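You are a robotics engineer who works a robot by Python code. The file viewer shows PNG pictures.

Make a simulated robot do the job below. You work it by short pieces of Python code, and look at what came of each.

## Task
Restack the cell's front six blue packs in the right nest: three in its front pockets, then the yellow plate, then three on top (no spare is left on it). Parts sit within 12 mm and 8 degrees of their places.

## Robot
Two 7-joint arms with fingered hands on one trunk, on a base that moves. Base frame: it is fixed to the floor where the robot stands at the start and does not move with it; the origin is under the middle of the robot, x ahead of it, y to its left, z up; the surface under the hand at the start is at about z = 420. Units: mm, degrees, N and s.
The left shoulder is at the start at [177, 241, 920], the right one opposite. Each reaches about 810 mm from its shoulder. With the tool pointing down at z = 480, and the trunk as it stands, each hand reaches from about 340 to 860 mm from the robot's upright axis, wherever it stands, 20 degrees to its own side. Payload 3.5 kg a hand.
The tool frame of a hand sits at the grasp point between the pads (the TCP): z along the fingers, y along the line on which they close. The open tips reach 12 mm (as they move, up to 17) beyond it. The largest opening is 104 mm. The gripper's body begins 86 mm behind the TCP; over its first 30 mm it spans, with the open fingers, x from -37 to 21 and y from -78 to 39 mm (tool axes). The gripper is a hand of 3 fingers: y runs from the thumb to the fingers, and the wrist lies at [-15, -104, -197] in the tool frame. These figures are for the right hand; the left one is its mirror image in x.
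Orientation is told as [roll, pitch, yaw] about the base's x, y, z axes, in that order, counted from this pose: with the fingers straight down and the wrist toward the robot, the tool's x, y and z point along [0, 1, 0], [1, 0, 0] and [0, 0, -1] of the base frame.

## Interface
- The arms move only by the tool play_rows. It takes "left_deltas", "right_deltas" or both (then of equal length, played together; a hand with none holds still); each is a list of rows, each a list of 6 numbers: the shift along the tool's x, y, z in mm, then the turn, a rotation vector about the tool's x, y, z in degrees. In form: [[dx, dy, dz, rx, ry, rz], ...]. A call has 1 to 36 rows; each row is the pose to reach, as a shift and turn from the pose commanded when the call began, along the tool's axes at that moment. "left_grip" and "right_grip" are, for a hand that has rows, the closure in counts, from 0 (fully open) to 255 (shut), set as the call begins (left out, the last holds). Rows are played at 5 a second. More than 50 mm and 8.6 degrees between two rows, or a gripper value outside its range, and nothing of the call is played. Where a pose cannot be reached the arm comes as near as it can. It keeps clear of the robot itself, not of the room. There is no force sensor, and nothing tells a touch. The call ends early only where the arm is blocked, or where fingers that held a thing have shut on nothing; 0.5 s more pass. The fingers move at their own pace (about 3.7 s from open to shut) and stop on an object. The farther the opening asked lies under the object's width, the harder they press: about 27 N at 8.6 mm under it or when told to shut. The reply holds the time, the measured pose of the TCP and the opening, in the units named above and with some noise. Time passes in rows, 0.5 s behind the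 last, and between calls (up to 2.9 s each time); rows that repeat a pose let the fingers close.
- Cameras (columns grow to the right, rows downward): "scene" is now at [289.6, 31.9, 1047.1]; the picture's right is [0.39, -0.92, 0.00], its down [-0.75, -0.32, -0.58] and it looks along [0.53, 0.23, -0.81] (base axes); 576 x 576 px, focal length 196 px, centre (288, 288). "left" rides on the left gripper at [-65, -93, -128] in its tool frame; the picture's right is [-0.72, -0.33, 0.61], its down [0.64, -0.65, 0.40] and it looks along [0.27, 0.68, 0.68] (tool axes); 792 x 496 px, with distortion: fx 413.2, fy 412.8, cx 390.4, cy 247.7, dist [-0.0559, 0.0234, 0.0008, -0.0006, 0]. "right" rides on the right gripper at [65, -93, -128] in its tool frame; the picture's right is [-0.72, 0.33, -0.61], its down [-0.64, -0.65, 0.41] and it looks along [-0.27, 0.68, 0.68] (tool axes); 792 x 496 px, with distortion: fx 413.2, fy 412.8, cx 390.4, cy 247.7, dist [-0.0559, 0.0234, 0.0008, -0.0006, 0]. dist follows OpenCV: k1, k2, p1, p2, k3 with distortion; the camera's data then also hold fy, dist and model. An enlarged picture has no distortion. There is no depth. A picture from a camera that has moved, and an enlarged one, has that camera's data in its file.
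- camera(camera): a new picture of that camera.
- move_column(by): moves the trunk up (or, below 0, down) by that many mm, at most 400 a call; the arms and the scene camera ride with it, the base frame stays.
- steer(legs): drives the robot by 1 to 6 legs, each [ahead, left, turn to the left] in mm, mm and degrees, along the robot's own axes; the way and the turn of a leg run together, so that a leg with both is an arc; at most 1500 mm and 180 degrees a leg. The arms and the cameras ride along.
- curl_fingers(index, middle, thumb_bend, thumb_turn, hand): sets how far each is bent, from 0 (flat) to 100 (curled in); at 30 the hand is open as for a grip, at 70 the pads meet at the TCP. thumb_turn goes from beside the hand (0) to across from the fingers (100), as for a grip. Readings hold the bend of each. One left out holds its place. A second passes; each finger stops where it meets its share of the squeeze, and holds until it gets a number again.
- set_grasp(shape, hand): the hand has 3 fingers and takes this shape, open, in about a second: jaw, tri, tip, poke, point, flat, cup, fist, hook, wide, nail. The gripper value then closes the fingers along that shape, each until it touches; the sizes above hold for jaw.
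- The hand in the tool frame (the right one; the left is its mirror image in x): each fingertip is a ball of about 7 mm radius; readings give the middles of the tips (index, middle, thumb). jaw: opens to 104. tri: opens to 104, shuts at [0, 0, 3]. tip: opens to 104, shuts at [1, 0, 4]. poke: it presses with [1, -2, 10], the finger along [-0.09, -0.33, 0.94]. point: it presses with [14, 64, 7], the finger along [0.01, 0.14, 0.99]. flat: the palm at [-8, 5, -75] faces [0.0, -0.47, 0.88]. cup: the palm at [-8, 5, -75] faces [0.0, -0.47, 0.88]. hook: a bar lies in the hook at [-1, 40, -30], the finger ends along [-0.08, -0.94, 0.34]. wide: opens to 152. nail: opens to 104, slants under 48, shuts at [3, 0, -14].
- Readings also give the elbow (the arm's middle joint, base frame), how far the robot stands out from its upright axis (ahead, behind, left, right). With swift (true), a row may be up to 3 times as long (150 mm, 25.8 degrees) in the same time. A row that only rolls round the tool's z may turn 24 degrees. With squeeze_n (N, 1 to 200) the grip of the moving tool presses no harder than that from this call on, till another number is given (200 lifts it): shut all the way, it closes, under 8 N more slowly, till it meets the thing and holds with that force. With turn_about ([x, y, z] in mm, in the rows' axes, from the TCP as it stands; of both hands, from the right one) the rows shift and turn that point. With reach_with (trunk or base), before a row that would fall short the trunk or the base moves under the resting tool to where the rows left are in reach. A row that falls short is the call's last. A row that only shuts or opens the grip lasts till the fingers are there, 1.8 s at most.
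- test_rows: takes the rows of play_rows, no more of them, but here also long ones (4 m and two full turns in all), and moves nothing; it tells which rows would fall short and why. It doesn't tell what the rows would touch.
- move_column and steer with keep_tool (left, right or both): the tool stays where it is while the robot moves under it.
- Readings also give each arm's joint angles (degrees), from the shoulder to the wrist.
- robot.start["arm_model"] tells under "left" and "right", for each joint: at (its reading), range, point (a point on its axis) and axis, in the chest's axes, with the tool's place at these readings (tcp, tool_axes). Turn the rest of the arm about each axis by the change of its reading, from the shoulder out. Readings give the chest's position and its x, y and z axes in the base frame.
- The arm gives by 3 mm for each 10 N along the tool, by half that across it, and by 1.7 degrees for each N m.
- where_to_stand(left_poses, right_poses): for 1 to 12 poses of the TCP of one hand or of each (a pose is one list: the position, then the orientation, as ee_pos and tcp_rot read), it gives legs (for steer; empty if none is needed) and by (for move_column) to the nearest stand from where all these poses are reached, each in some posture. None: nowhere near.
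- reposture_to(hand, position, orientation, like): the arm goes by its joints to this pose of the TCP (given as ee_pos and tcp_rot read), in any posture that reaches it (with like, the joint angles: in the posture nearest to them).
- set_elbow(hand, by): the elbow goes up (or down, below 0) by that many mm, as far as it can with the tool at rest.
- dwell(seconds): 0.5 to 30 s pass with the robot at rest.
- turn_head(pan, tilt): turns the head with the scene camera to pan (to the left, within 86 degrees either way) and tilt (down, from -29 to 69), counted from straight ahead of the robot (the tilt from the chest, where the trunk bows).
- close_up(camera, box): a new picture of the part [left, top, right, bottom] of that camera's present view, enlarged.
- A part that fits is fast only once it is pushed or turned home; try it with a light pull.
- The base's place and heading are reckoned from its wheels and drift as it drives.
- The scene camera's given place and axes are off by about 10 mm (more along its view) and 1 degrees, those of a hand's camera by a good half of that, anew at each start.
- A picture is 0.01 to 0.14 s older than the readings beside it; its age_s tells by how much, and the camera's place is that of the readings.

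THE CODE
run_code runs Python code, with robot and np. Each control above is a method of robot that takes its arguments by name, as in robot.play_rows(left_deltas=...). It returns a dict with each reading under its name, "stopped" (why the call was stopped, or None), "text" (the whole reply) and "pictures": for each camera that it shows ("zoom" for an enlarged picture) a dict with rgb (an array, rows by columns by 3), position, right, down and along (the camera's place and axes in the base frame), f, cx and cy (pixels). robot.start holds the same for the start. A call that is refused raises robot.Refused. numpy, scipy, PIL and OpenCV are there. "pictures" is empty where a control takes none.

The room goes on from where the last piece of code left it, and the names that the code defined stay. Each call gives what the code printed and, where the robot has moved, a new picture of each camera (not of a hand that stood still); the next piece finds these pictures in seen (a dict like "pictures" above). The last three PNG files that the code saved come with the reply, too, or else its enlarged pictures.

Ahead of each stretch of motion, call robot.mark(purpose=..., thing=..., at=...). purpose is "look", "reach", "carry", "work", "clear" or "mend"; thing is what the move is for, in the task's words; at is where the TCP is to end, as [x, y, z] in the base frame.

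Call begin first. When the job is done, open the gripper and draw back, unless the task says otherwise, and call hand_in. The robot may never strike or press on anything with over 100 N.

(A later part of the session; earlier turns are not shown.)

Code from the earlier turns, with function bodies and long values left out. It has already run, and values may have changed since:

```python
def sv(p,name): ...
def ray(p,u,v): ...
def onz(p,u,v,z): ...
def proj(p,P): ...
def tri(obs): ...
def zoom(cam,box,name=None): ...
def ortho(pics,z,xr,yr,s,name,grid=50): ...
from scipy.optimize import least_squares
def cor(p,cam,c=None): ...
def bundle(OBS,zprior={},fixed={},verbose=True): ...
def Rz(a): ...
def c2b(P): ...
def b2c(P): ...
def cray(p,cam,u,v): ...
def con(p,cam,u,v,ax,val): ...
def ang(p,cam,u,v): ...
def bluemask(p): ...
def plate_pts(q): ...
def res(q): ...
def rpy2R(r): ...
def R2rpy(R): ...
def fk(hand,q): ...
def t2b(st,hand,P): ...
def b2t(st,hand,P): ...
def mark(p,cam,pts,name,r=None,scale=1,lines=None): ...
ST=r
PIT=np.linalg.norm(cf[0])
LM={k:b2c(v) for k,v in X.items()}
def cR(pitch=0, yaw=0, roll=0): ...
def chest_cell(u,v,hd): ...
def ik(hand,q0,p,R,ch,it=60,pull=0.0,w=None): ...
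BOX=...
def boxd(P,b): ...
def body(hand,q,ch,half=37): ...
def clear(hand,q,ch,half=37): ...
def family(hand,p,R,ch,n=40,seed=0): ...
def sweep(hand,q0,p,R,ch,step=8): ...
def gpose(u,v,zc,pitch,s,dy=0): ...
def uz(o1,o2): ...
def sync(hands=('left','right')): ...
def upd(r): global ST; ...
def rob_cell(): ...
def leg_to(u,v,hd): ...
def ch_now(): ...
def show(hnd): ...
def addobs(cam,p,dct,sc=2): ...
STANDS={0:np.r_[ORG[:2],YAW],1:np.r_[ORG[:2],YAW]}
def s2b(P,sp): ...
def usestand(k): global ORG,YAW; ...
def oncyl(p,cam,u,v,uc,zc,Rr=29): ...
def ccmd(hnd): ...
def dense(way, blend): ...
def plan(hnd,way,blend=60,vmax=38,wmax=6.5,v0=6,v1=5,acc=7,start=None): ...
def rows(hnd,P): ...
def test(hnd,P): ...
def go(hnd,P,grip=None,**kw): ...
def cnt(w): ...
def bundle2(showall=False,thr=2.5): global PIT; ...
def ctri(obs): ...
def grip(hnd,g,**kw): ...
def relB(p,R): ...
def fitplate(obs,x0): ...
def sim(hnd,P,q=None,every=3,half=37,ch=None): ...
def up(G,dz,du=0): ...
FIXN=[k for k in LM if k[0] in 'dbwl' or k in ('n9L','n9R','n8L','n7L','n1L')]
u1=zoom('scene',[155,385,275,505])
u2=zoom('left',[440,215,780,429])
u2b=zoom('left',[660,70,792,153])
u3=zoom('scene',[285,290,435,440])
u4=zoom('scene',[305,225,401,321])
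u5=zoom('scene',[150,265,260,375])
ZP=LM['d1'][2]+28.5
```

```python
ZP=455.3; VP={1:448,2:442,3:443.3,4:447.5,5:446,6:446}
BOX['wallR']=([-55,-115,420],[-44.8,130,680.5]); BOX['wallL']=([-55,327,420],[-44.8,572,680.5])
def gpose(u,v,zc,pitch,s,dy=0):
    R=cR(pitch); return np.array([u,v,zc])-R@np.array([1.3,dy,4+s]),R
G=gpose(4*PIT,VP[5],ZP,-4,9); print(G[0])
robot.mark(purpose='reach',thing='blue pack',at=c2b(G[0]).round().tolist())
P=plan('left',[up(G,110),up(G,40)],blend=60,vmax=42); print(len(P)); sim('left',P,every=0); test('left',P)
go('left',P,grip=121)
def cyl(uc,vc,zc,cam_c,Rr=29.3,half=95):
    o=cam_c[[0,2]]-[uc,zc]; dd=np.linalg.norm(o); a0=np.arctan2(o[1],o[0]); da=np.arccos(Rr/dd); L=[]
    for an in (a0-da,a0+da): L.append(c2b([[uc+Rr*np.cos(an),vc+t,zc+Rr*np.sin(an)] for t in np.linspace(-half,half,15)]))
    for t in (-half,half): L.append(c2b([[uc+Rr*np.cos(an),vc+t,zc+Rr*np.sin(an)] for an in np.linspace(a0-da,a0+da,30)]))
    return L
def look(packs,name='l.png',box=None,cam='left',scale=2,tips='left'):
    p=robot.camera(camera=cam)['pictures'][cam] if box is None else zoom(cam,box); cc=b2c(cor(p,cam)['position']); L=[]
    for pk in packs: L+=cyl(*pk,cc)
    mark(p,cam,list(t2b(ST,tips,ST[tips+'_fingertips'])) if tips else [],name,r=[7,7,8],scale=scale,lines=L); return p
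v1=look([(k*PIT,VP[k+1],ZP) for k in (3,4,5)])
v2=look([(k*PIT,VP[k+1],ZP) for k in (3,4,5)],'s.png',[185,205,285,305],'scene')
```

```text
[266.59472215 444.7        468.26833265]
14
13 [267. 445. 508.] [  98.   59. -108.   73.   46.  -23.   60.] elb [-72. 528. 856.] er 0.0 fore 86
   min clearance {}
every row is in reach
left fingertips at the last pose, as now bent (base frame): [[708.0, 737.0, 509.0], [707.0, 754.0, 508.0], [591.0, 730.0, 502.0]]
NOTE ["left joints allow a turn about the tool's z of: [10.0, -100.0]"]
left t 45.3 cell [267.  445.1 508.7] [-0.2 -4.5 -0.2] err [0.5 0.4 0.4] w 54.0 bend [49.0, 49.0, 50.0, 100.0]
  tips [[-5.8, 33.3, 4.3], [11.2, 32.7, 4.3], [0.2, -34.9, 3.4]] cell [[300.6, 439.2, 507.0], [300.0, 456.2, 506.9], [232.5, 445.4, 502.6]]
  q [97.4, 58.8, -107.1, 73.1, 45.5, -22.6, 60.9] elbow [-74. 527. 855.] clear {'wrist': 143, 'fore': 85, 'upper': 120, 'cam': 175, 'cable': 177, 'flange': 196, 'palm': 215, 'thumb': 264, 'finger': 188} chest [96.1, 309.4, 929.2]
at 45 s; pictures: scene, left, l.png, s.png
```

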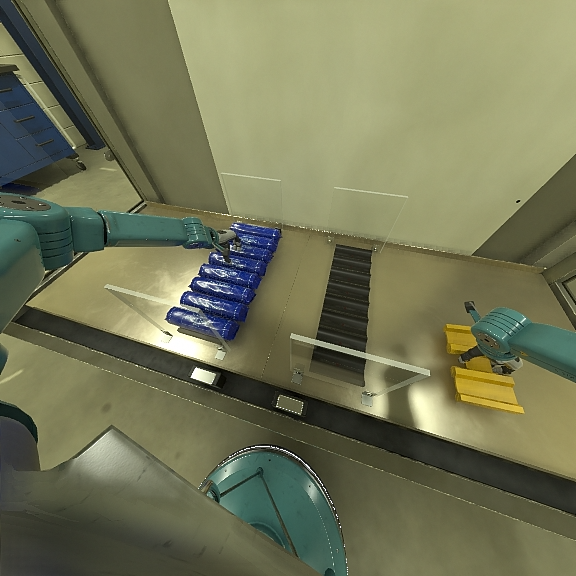

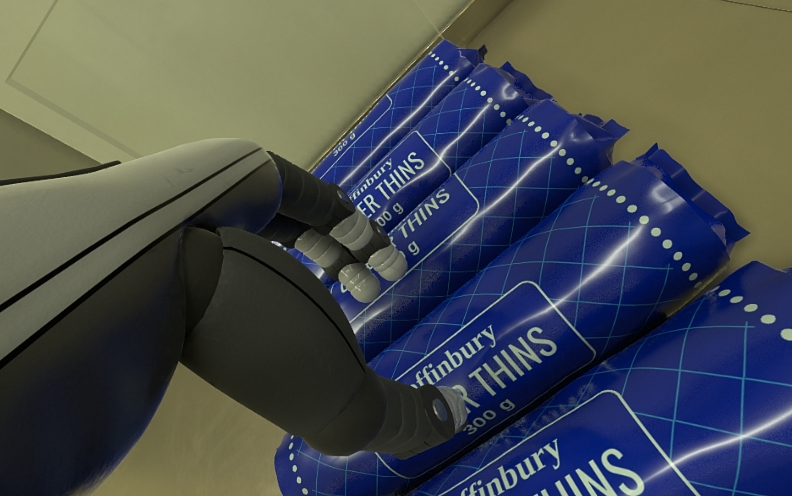

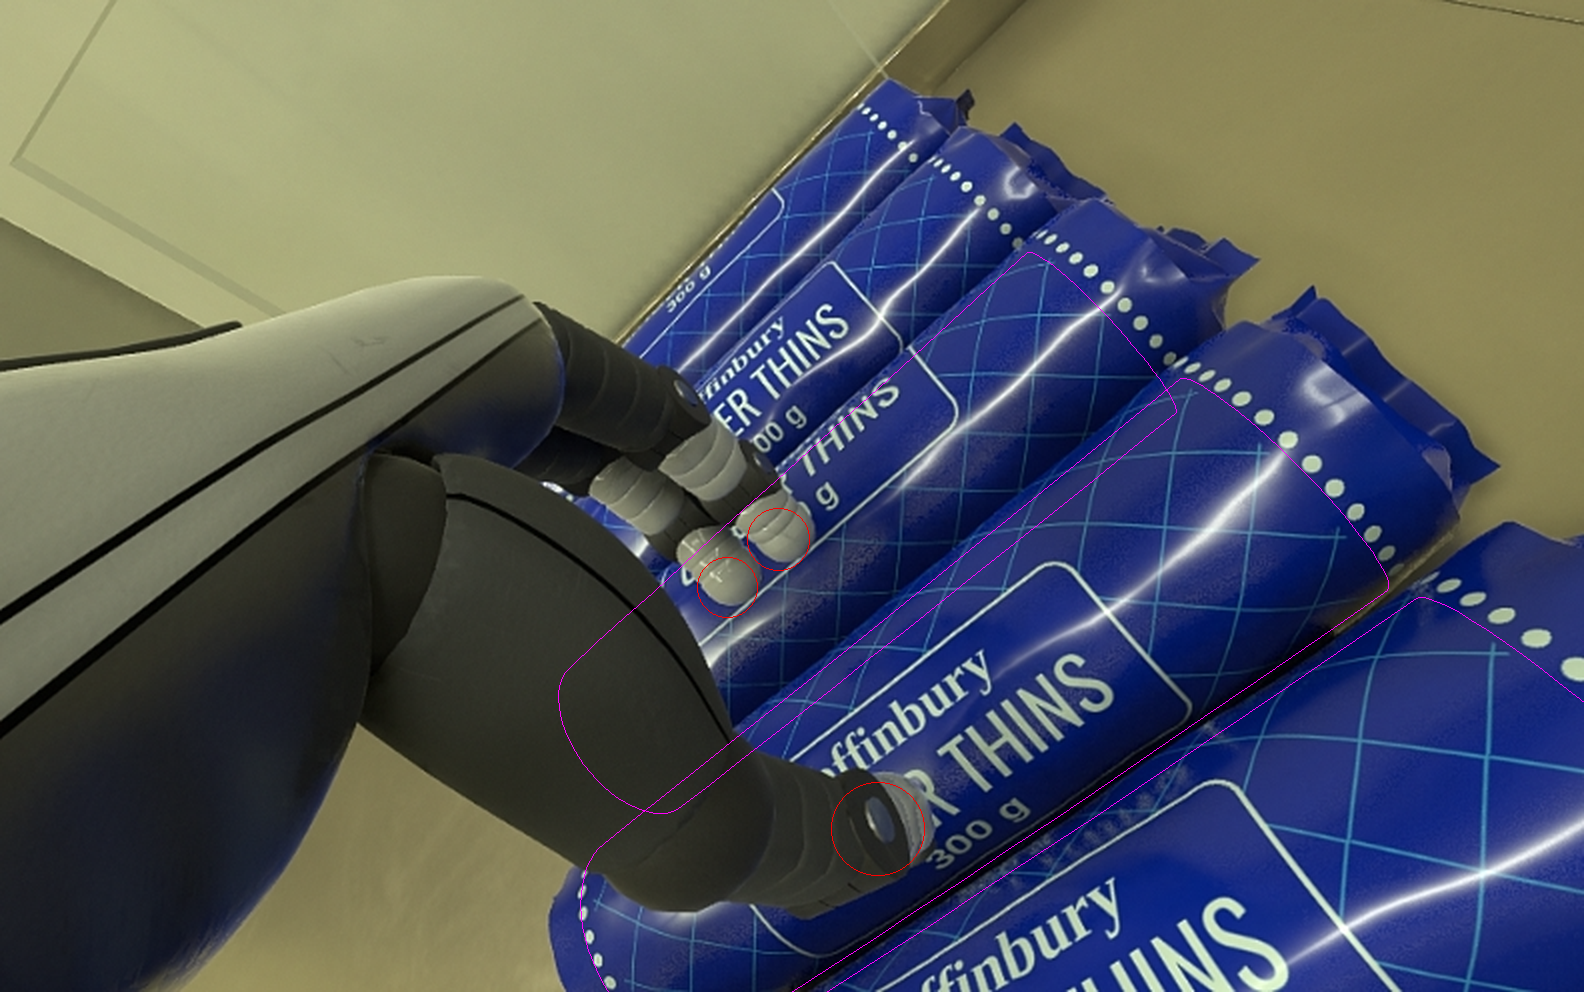

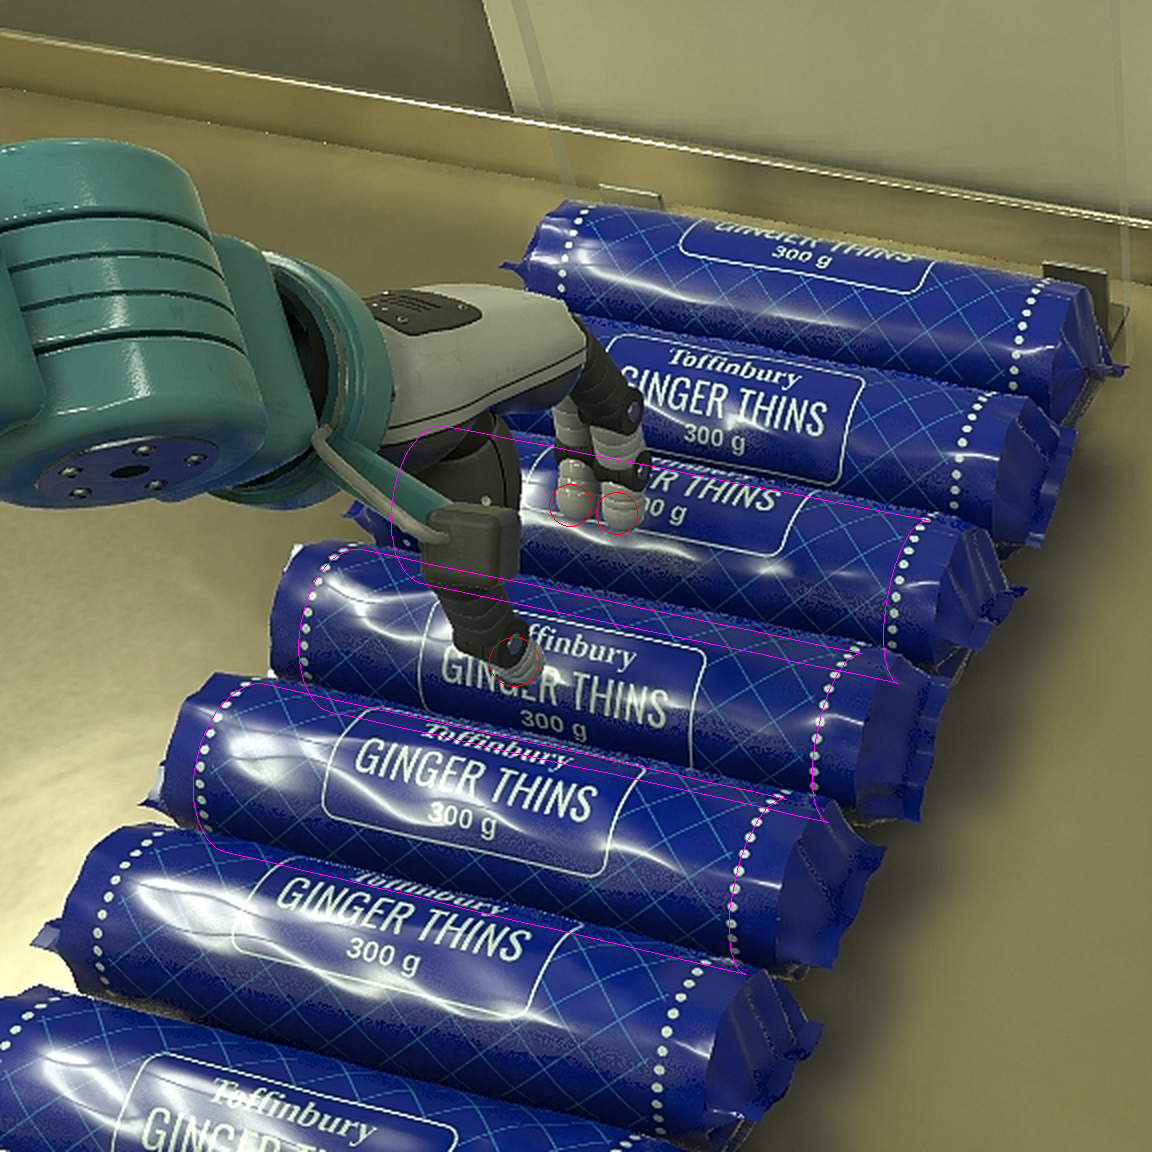

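```python
def fitcirc(obs,x0,Rp=(29.3,0.7)):
    def rs(x):
        r=[(x[2]-Rp[0])/Rp[1]]
        for p,cam,pts in obs:
            for u,v in pts:
                o,dd=cray(p,cam,u/2-.25,v/2-.25); d2=dd[[0,2]]/np.linalg.norm(dd[[0,2]]); w=x[:2]-o[[0,2]]; r.append((abs(w[0]*d2[1]-w[1]*d2[0])-x[2])/.7)
        return r
    s=least_squares(rs,list(x0)+[29.3]); return s.x.round(1),(s.fun*.7).round(1)
print('P5',fitcirc([(v1,'left',[(760,715),(1000,510),(1150,382),(1400,565),(1445,533)]),(v2,'scene',[(400,553),(700,612),(800,632)])],[4*PIT,ZP]),4*PIT)
print('P4',fitcirc([(v1,'left',[(1400,592),(1200,720),(900,912)]),(v2,'scene',[(300,680),(700,766)])],[3*PIT,ZP]),3*PIT)
print([oncyl(v1,'left',u/2,v/2,4*PIT+1.5,ZP+.5).round(1) for u,v in [(1288,438),(592,933)]],oncyl(v1,'left',1125/2,305/2,5*PIT+1.5,ZP+.5),oncyl(v1,'left',1536/2,637/2,3*PIT+1.5,ZP+.5))
v3=look([], 'l.png',[300,190,520,450],scale=1.5)
```

```text
P5 (array([269.3, 457.3,  29.2]), array([-0.1, -1.5,  0.4,  1.2,  0. , -0.1, -0.8,  0.2,  0.4])) 267.5015563096507
P4 (array([203.1, 459.2,  29.3]), array([-0. , -1.4, -0. ,  1.5, -0.3,  0.2])) 200.62616723223803
[array([257.3, 348.7, 482.4]), array([262.6, 538.5, 484.1])] [315.57246979 346.21264321 476.50575453] [208.23120336 349.64025777 484.15010642]
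at 45 s; pictures: l.png
```

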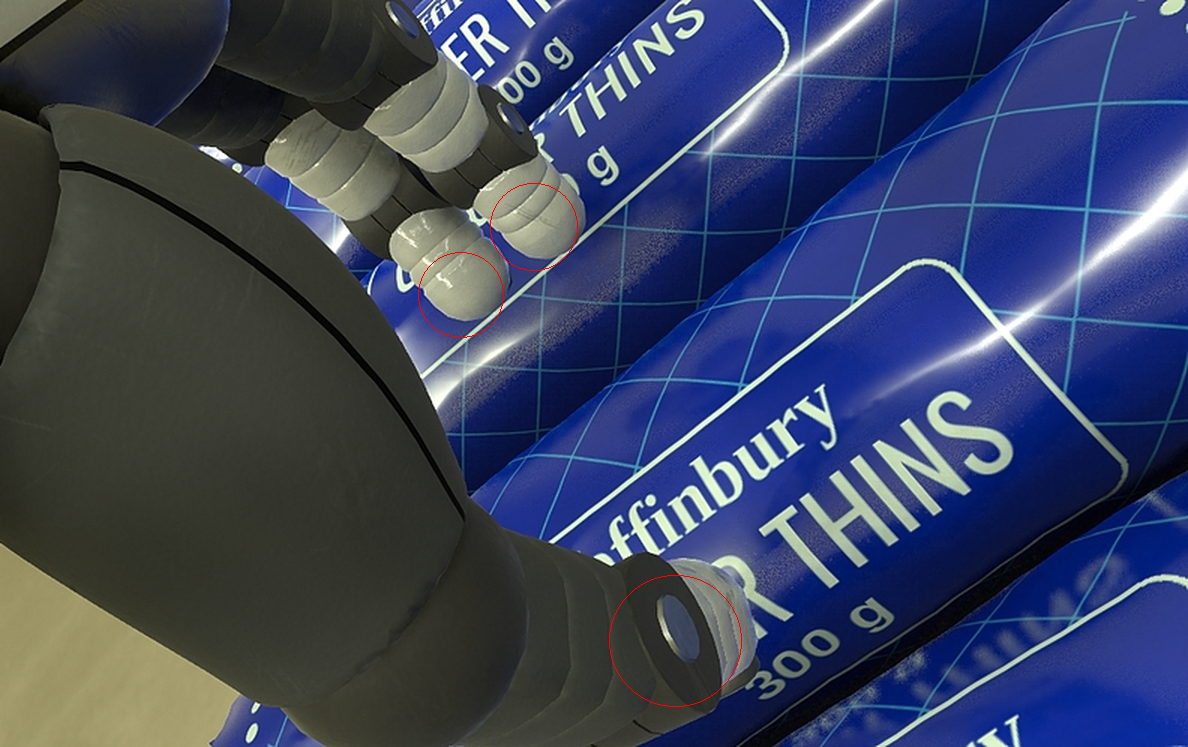

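```python
ZP=456.0; VP[5]=444.5; VP[6]=443; VP[4]=446
G=gpose(4*PIT+.7,VP[5],ZP,-4,9)
P=plan('left',[up(G,28),G],blend=4,vmax=7,v0=5,v1=2,acc=3); print(len(P))
go('left',P,grip=112)
v1=look([(k*PIT+1,VP[k+1],ZP) for k in (3,4,5)])
v2=look([(k*PIT+1,VP[k+1],ZP) for k in (3,4,5)],'s.png',[195,220,275,300],'scene')
```

```text
8
NOTE ["left joints allow a turn about the tool's z of: [50.0, -90.0]"]
left t 47.4 cell [270.7 443.8 477.4] [-0.  -5.3 -0.1] err [3.4 0.6 8.4] w 57.0 bend [49.0, 50.0, 47.0, 100.0]
  tips [[-5.8, 33.3, 4.3], [10.8, 34.8, 2.6], [0.0, -36.5, 2.8]] cell [[304.3, 438.0, 476.2], [305.6, 454.6, 478.0], [234.6, 443.9, 471.2]]
  q [91.1, 54.8, -103.7, 66.6, 40.0, -19.4, 64.8] elbow [-68. 517. 832.] clear {'wrist': 144, 'fore': 65, 'upper': 98, 'cam': 177, 'cable': 179, 'flange': 198, 'palm': 212, 'thumb': 266, 'finger': 183} chest [95.4, 310.1, 930.5]
at 48 s; pictures: scene, left, l.png, s.png
```

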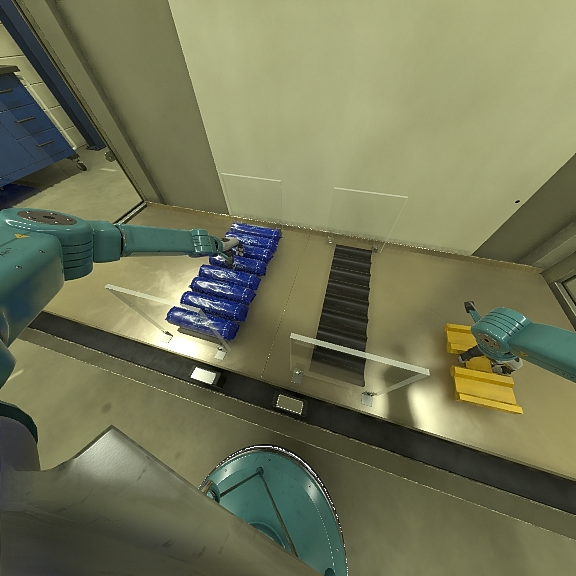

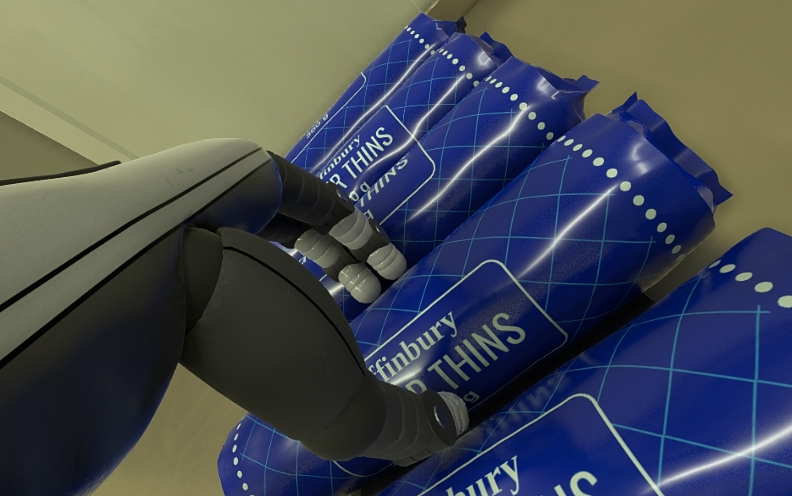

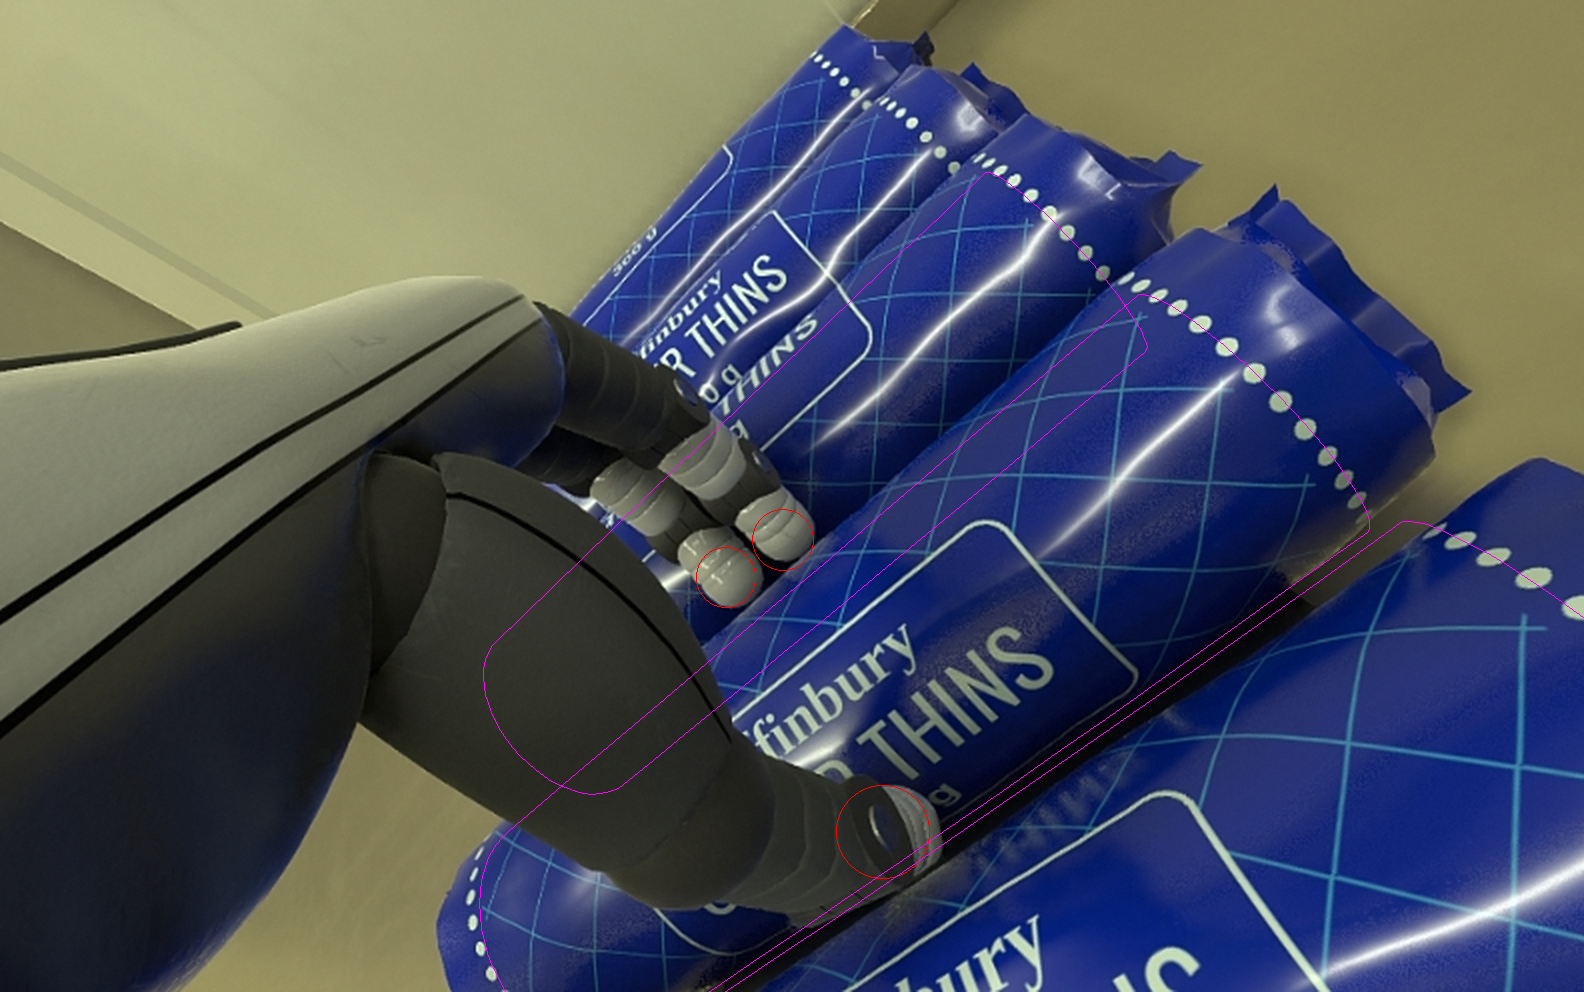

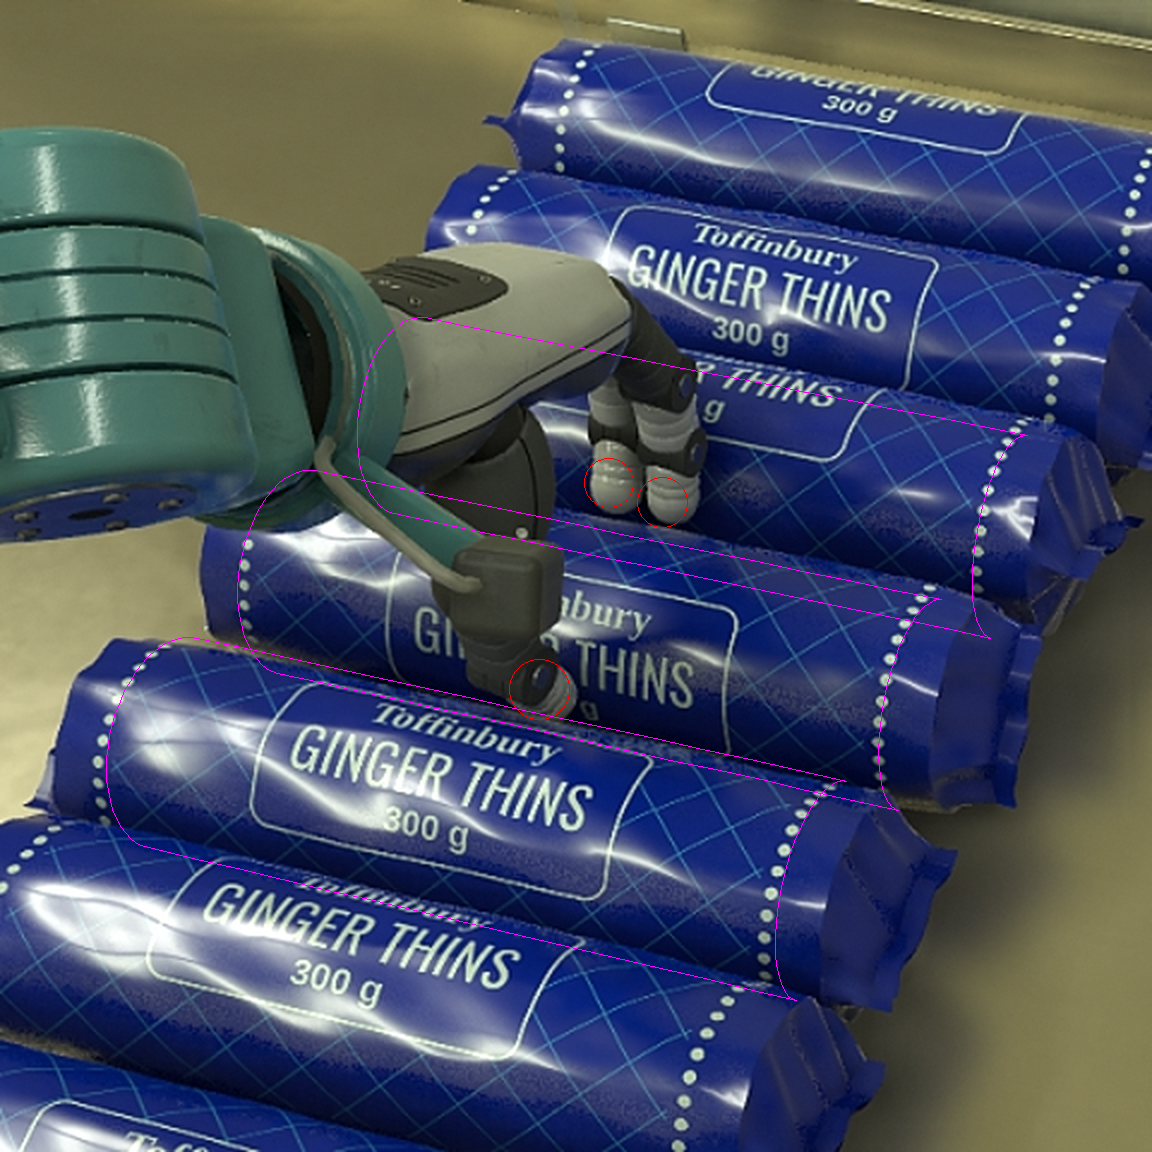

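```python
go('left',[ccmd('left')],grip=255,squeeze_n=20)
v1=look([(k*PIT+1,VP[k+1],ZP) for k in (3,4,5)],'l0.png',scale=1.2)
robot.mark(purpose='carry',thing='blue pack',at=c2b([14,-1,476]).round().tolist())
P=plan('left',[up(G,20,1)],vmax=6,v0=4,v1=3,acc=3); print(len(P))
go('left',P)
v1=look([(k*PIT+1,VP[k+1],ZP+(12 if k==4 else 0)) for k in (3,4,5)],scale=1.2)
v2=look([(k*PIT+1,VP[k+1],ZP+(12 if k==4 else 0)) for k in (3,4,5)],'s.png',[195,220,275,300],'scene',1.5)
print(ST['right_width'])
```

```text
NOTE ["left joints allow a turn about the tool's z of: [50.0, -90.0]"]
left t 49.6 cell [271.4 443.8 477.8] [ 0.1 -5.4  0. ] err [4.1 0.6 8.8] w 50.6 bend [52.0, 52.0, 51.0, 100.0]
  tips [[-5.7, 31.1, 3.4], [11.3, 31.6, 2.7], [0.1, -34.8, 3.6]] cell [[302.7, 438.2, 477.3], [303.1, 455.2, 478.1], [237.1, 443.9, 470.9]]
  q [90.8, 54.9, -103.4, 66.6, 39.4, -19.4, 65.1] elbow [-68. 517. 832.] clear {'wrist': 143, 'fore': 63, 'upper': 97, 'cam': 177, 'cable': 178, 'flange': 197, 'palm': 212, 'thumb': 265, 'finger': 186} chest [95.6, 310.2, 930.4]
5
NOTE ["left joints allow a turn about the tool's z of: [10.0, -100.0]"]
left t 51.4 cell [269.2 443.2 490.4] [-0.  -4.3 -0.2] err [ 0.9 -0.   1.4] w 33.8 bend [58.0, 58.0, 57.0, 100.0]
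  tips [[-6.4, 22.3, 4.0], [11.2, 22.4, 4.5], [-0.1, -25.4, 3.2]] cell [[291.7, 436.7, 488.1], [291.9, 454.3, 487.6], [244.1, 443.1, 485.3]]
  q [94.2, 56.3, -105.4, 69.4, 44.4, -21.4, 61.3] elbow [-66. 521. 841.] clear {'wrist': 146, 'fore': 75, 'upper': 108, 'cam': 178, 'cable': 181, 'flange': 200, 'palm': 211, 'thumb': 257, 'finger': 195} chest [96.7, 310.9, 929.7]
36.1
at 51 s; pictures: scene, left, l0.png, l.png, s.png
```

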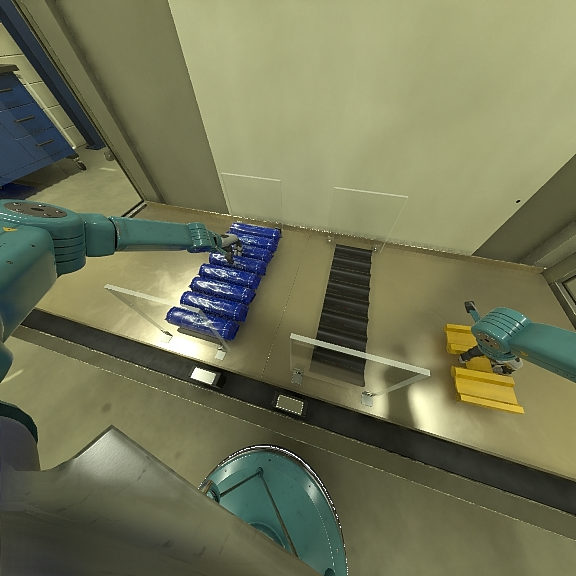

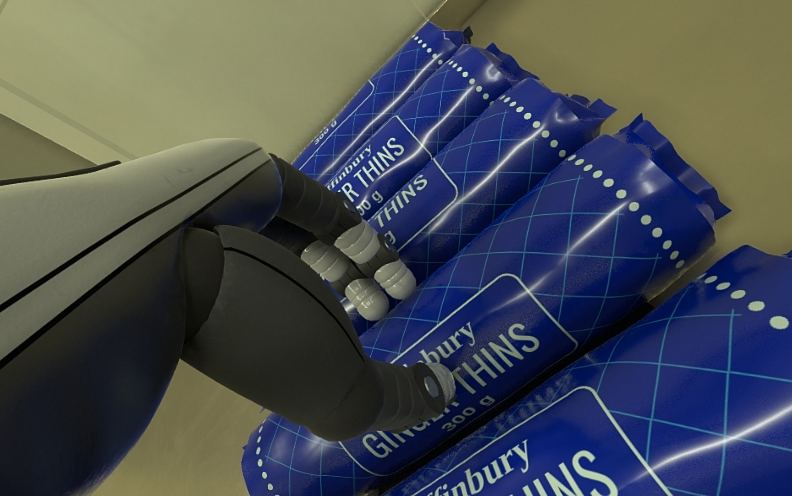

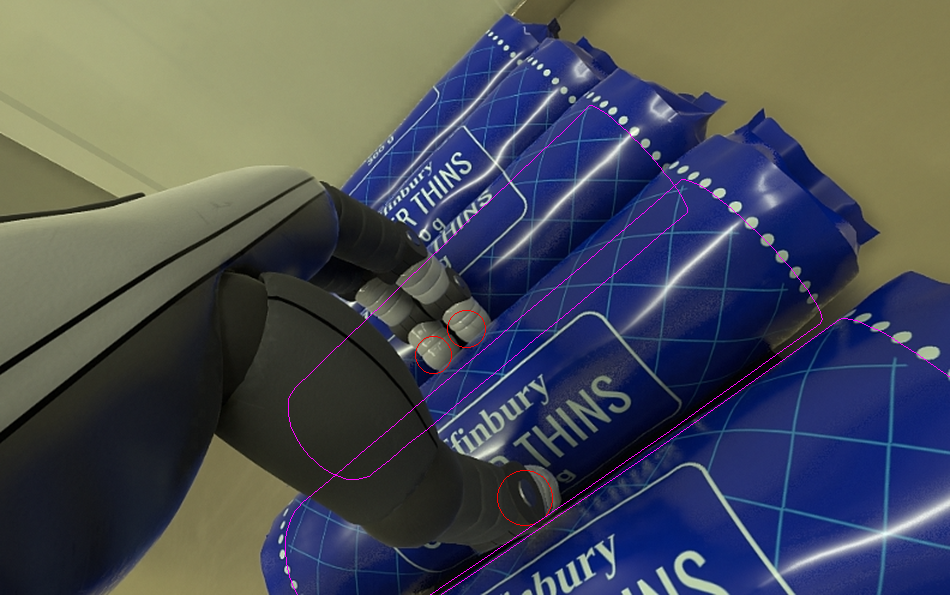

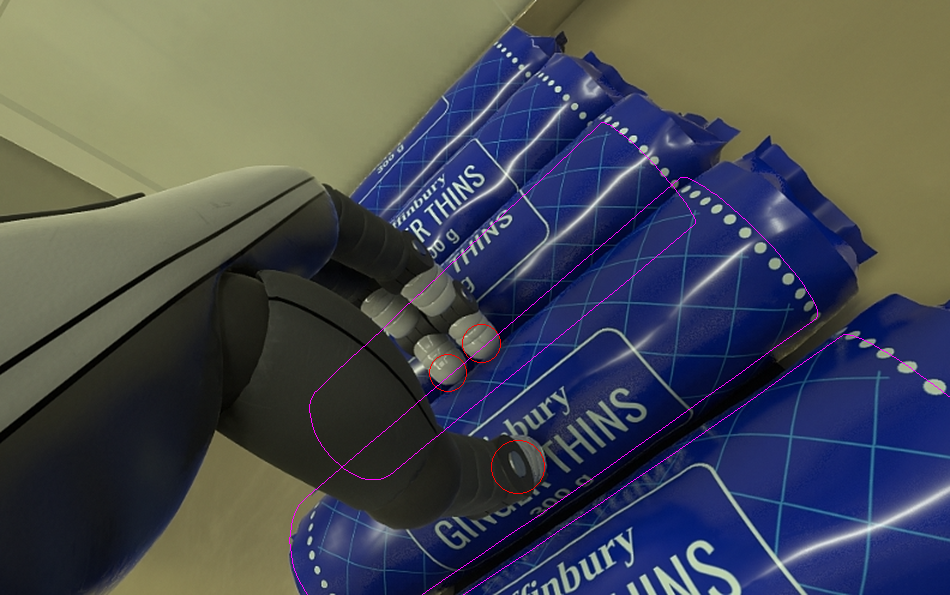

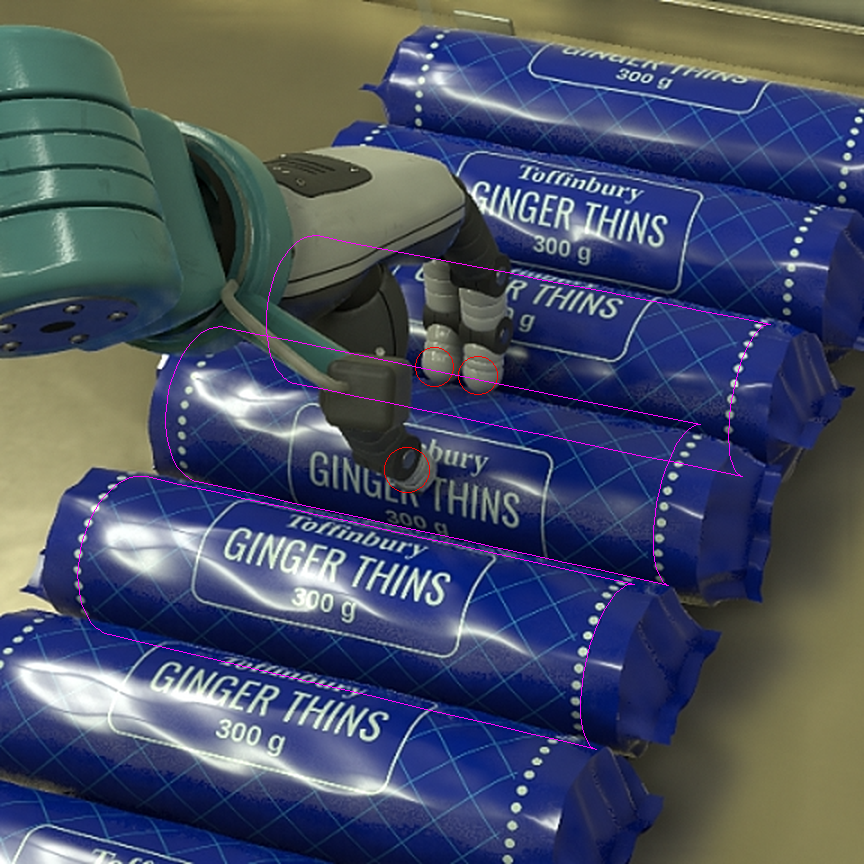

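```python
RG=cR(-4)
robot.mark(purpose='mend',thing='blue pack',at=c2b([267.3,296,479]).round().tolist())
P=plan('left',[((267.3,443.2,481),RG)],vmax=2.5,v0=3,v1=3,acc=3); print(len(P)); go('left',P,grip=131)
go('left',[ccmd('left')],grip=255,squeeze_n=14)
P=plan('left',[((267.3,403,481),RG)],vmax=10,v0=3,v1=6,acc=3); print(len(P)); go('left',P)
pk=[(3*PIT+1,VP[4],ZP),(4*PIT+1,VP[5]-40,ZP),(5*PIT+1,VP[6],ZP)]
v1=look(pk,scale=1.2); v2=look(pk,'s.png',[200,215,300,315],'scene',1.5)
```

```text
4
NOTE ["left joints allow a turn about the tool's z of: [10.0, -90.0]"]
left t 52.8 cell [268.4 443.2 481.6] [ 0.  -4.1 -0.1] err [ 1.1 -0.   0.6] w 51.6 bend [50.0, 51.0, 51.0, 100.0]
  tips [[-6.1, 32.9, 4.3], [11.2, 32.4, 4.0], [-0.1, -34.9, 2.8]] cell [[301.5, 437.0, 479.7], [301.0, 454.3, 479.9], [233.7, 443.1, 476.3]]
  q [92.8, 55.6, -104.9, 68.0, 43.5, -20.5, 62.0] elbow [-65. 517. 837.] clear {'wrist': 145, 'fore': 70, 'upper': 102, 'cam': 178, 'cable': 180, 'flange': 199, 'palm': 212, 'thumb': 266, 'finger': 187} chest [96.8, 310.9, 929.7]
NOTE ["left joints allow a turn about the tool's z of: [10.0, -90.0]"]
left t 54.2 cell [267.9 443.3 481.6] [ 0.1 -4.2 -0.1] err [0.6 0.1 0.6] w 45.2 bend [54.0, 54.0, 52.0, 100.0]
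  tips [[-6.4, 27.9, 4.7], [11.4, 28.2, 4.2], [0.4, -31.8, 3.3]] cell [[296.0, 436.9, 478.9], [296.3, 454.7, 479.5], [236.4, 443.8, 476.0]]
  q [92.7, 55.6, -104.9, 68.1, 43.4, -20.6, 62.1] elbow [-69. 519. 835.] clear {'wrist': 145, 'fore': 69, 'upper': 102, 'cam': 177, 'cable': 179, 'flange': 198, 'palm': 213, 'thumb': 265, 'finger': 191} chest [96.6, 310.8, 929.7]
7
NOTE ["left joints allow a turn about the tool's z of: [10.0, -90.0]"]
left t 56.1 cell [269.2 403.1 482.4] [ 0.2 -4.2 -0.1] err [1.9 0.1 1.4] w 44.2 bend [55.0, 54.0, 52.0, 100.0]
  tips [[-6.0, 27.4, 3.5], [11.4, 28.2, 4.2], [0.4, -31.8, 3.3]] cell [[296.8, 397.0, 480.9], [297.6, 414.4, 480.3], [237.7, 403.5, 476.8]]
  q [91.9, 53.2, -102.6, 72.1, 36.2, -26.5, 69.5] elbow [-61. 511. 832.] clear {'wrist': 144, 'fore': 69, 'upper': 97, 'cam': 177, 'cable': 179, 'flange': 198, 'palm': 213, 'thumb': 264, 'finger': 192} chest [96.3, 310.8, 930.2]
at 56 s; pictures: scene, left, l.png, s.png
```

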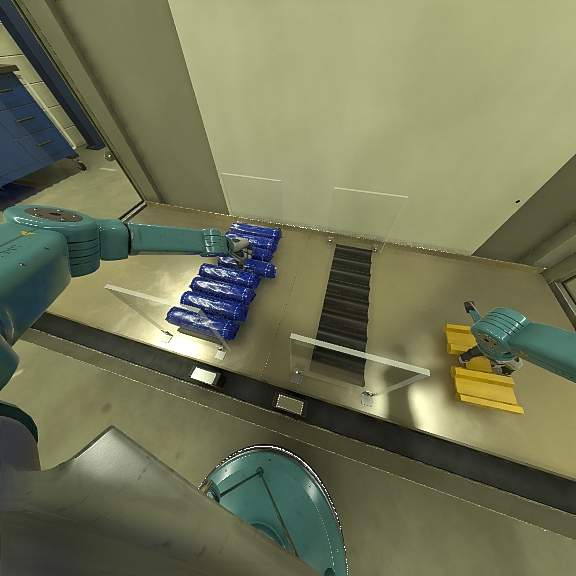

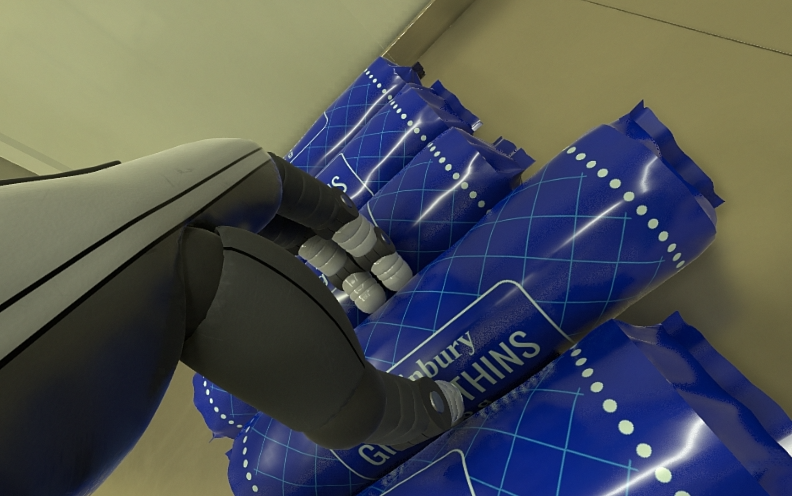

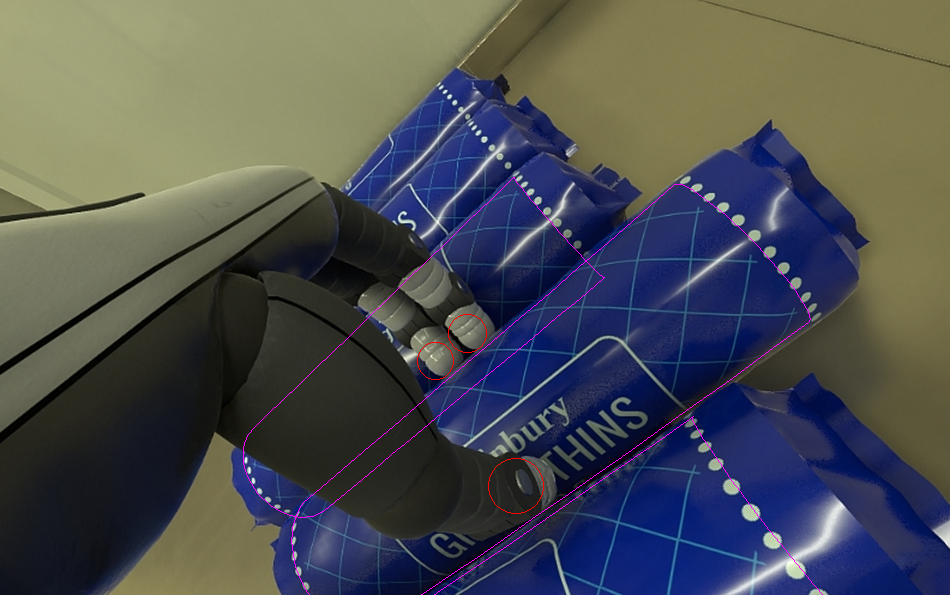

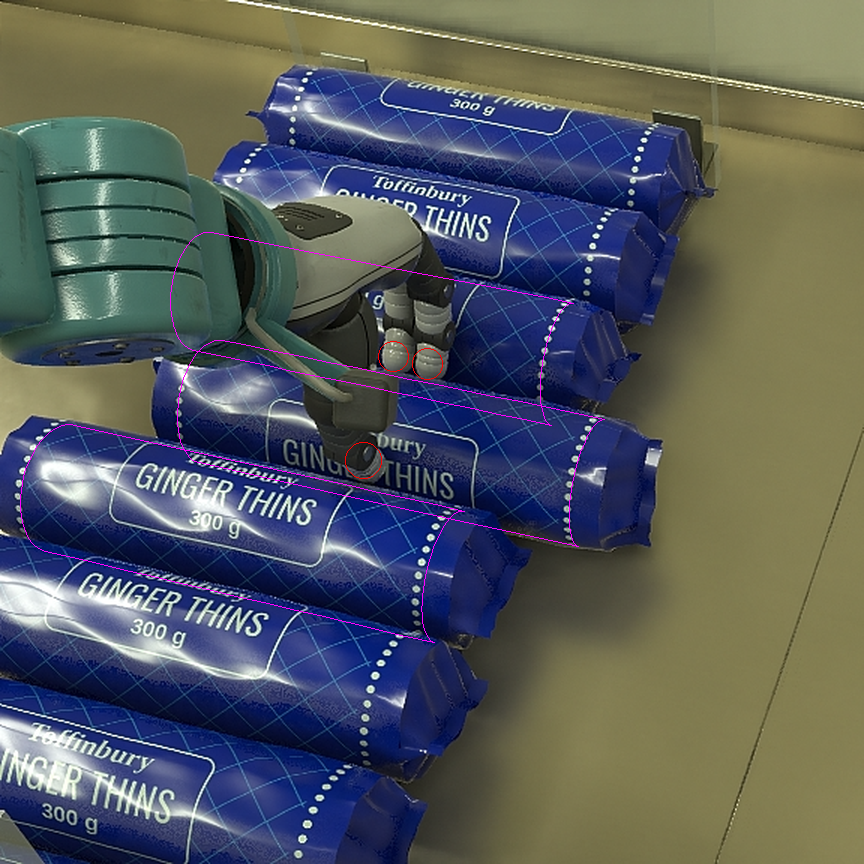

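```python
P=plan('left',[((267.3,370,480.5),RG),((267.3,294,477.3),RG)],blend=20,vmax=16,v0=6,v1=3,acc=3); print(len(P)); sim('left',P,every=0); go('left',P)
pk=[(3*PIT+1,VP[4],ZP),(4*PIT+1,295.3,ZP-3),(5*PIT+1,VP[6],ZP)]
v1=look(pk,scale=1.5); v2=look(pk,'s.png',[215,220,315,320],'scene',1.5)
```

```text
13
12 [267. 294. 477.] [ 90.  42. -99.  75.  28. -40.  79.] elb [-34. 463. 812.] er 0.0 fore 66
   min clearance {}
NOTE ["left joints allow a turn about the tool's z of: [30.0, -80.0]"]
left t 59.0 cell [268.9 294.5 479.8] [ 0.2 -4.2 -0.1] err [1.6 0.5 2.5] w 44.3 bend [55.0, 54.0, 53.0, 100.0]
  tips [[-6.0, 27.4, 3.5], [11.4, 28.2, 4.2], [0.4, -31.8, 3.3]] cell [[296.5, 288.5, 478.3], [297.3, 305.9, 477.7], [237.4, 294.9, 474.2]]
  q [90.0, 42.6, -98.3, 75.4, 28.4, -40.0, 78.6] elbow [-35. 462. 814.] clear {'wrist': 144, 'fore': 66, 'upper': 78, 'cam': 198, 'cable': 202, 'flange': 198, 'palm': 214, 'thumb': 266, 'finger': 192} chest [95.6, 310.7, 931.2]
at 59 s; pictures: scene, left, l.png, s.png
```

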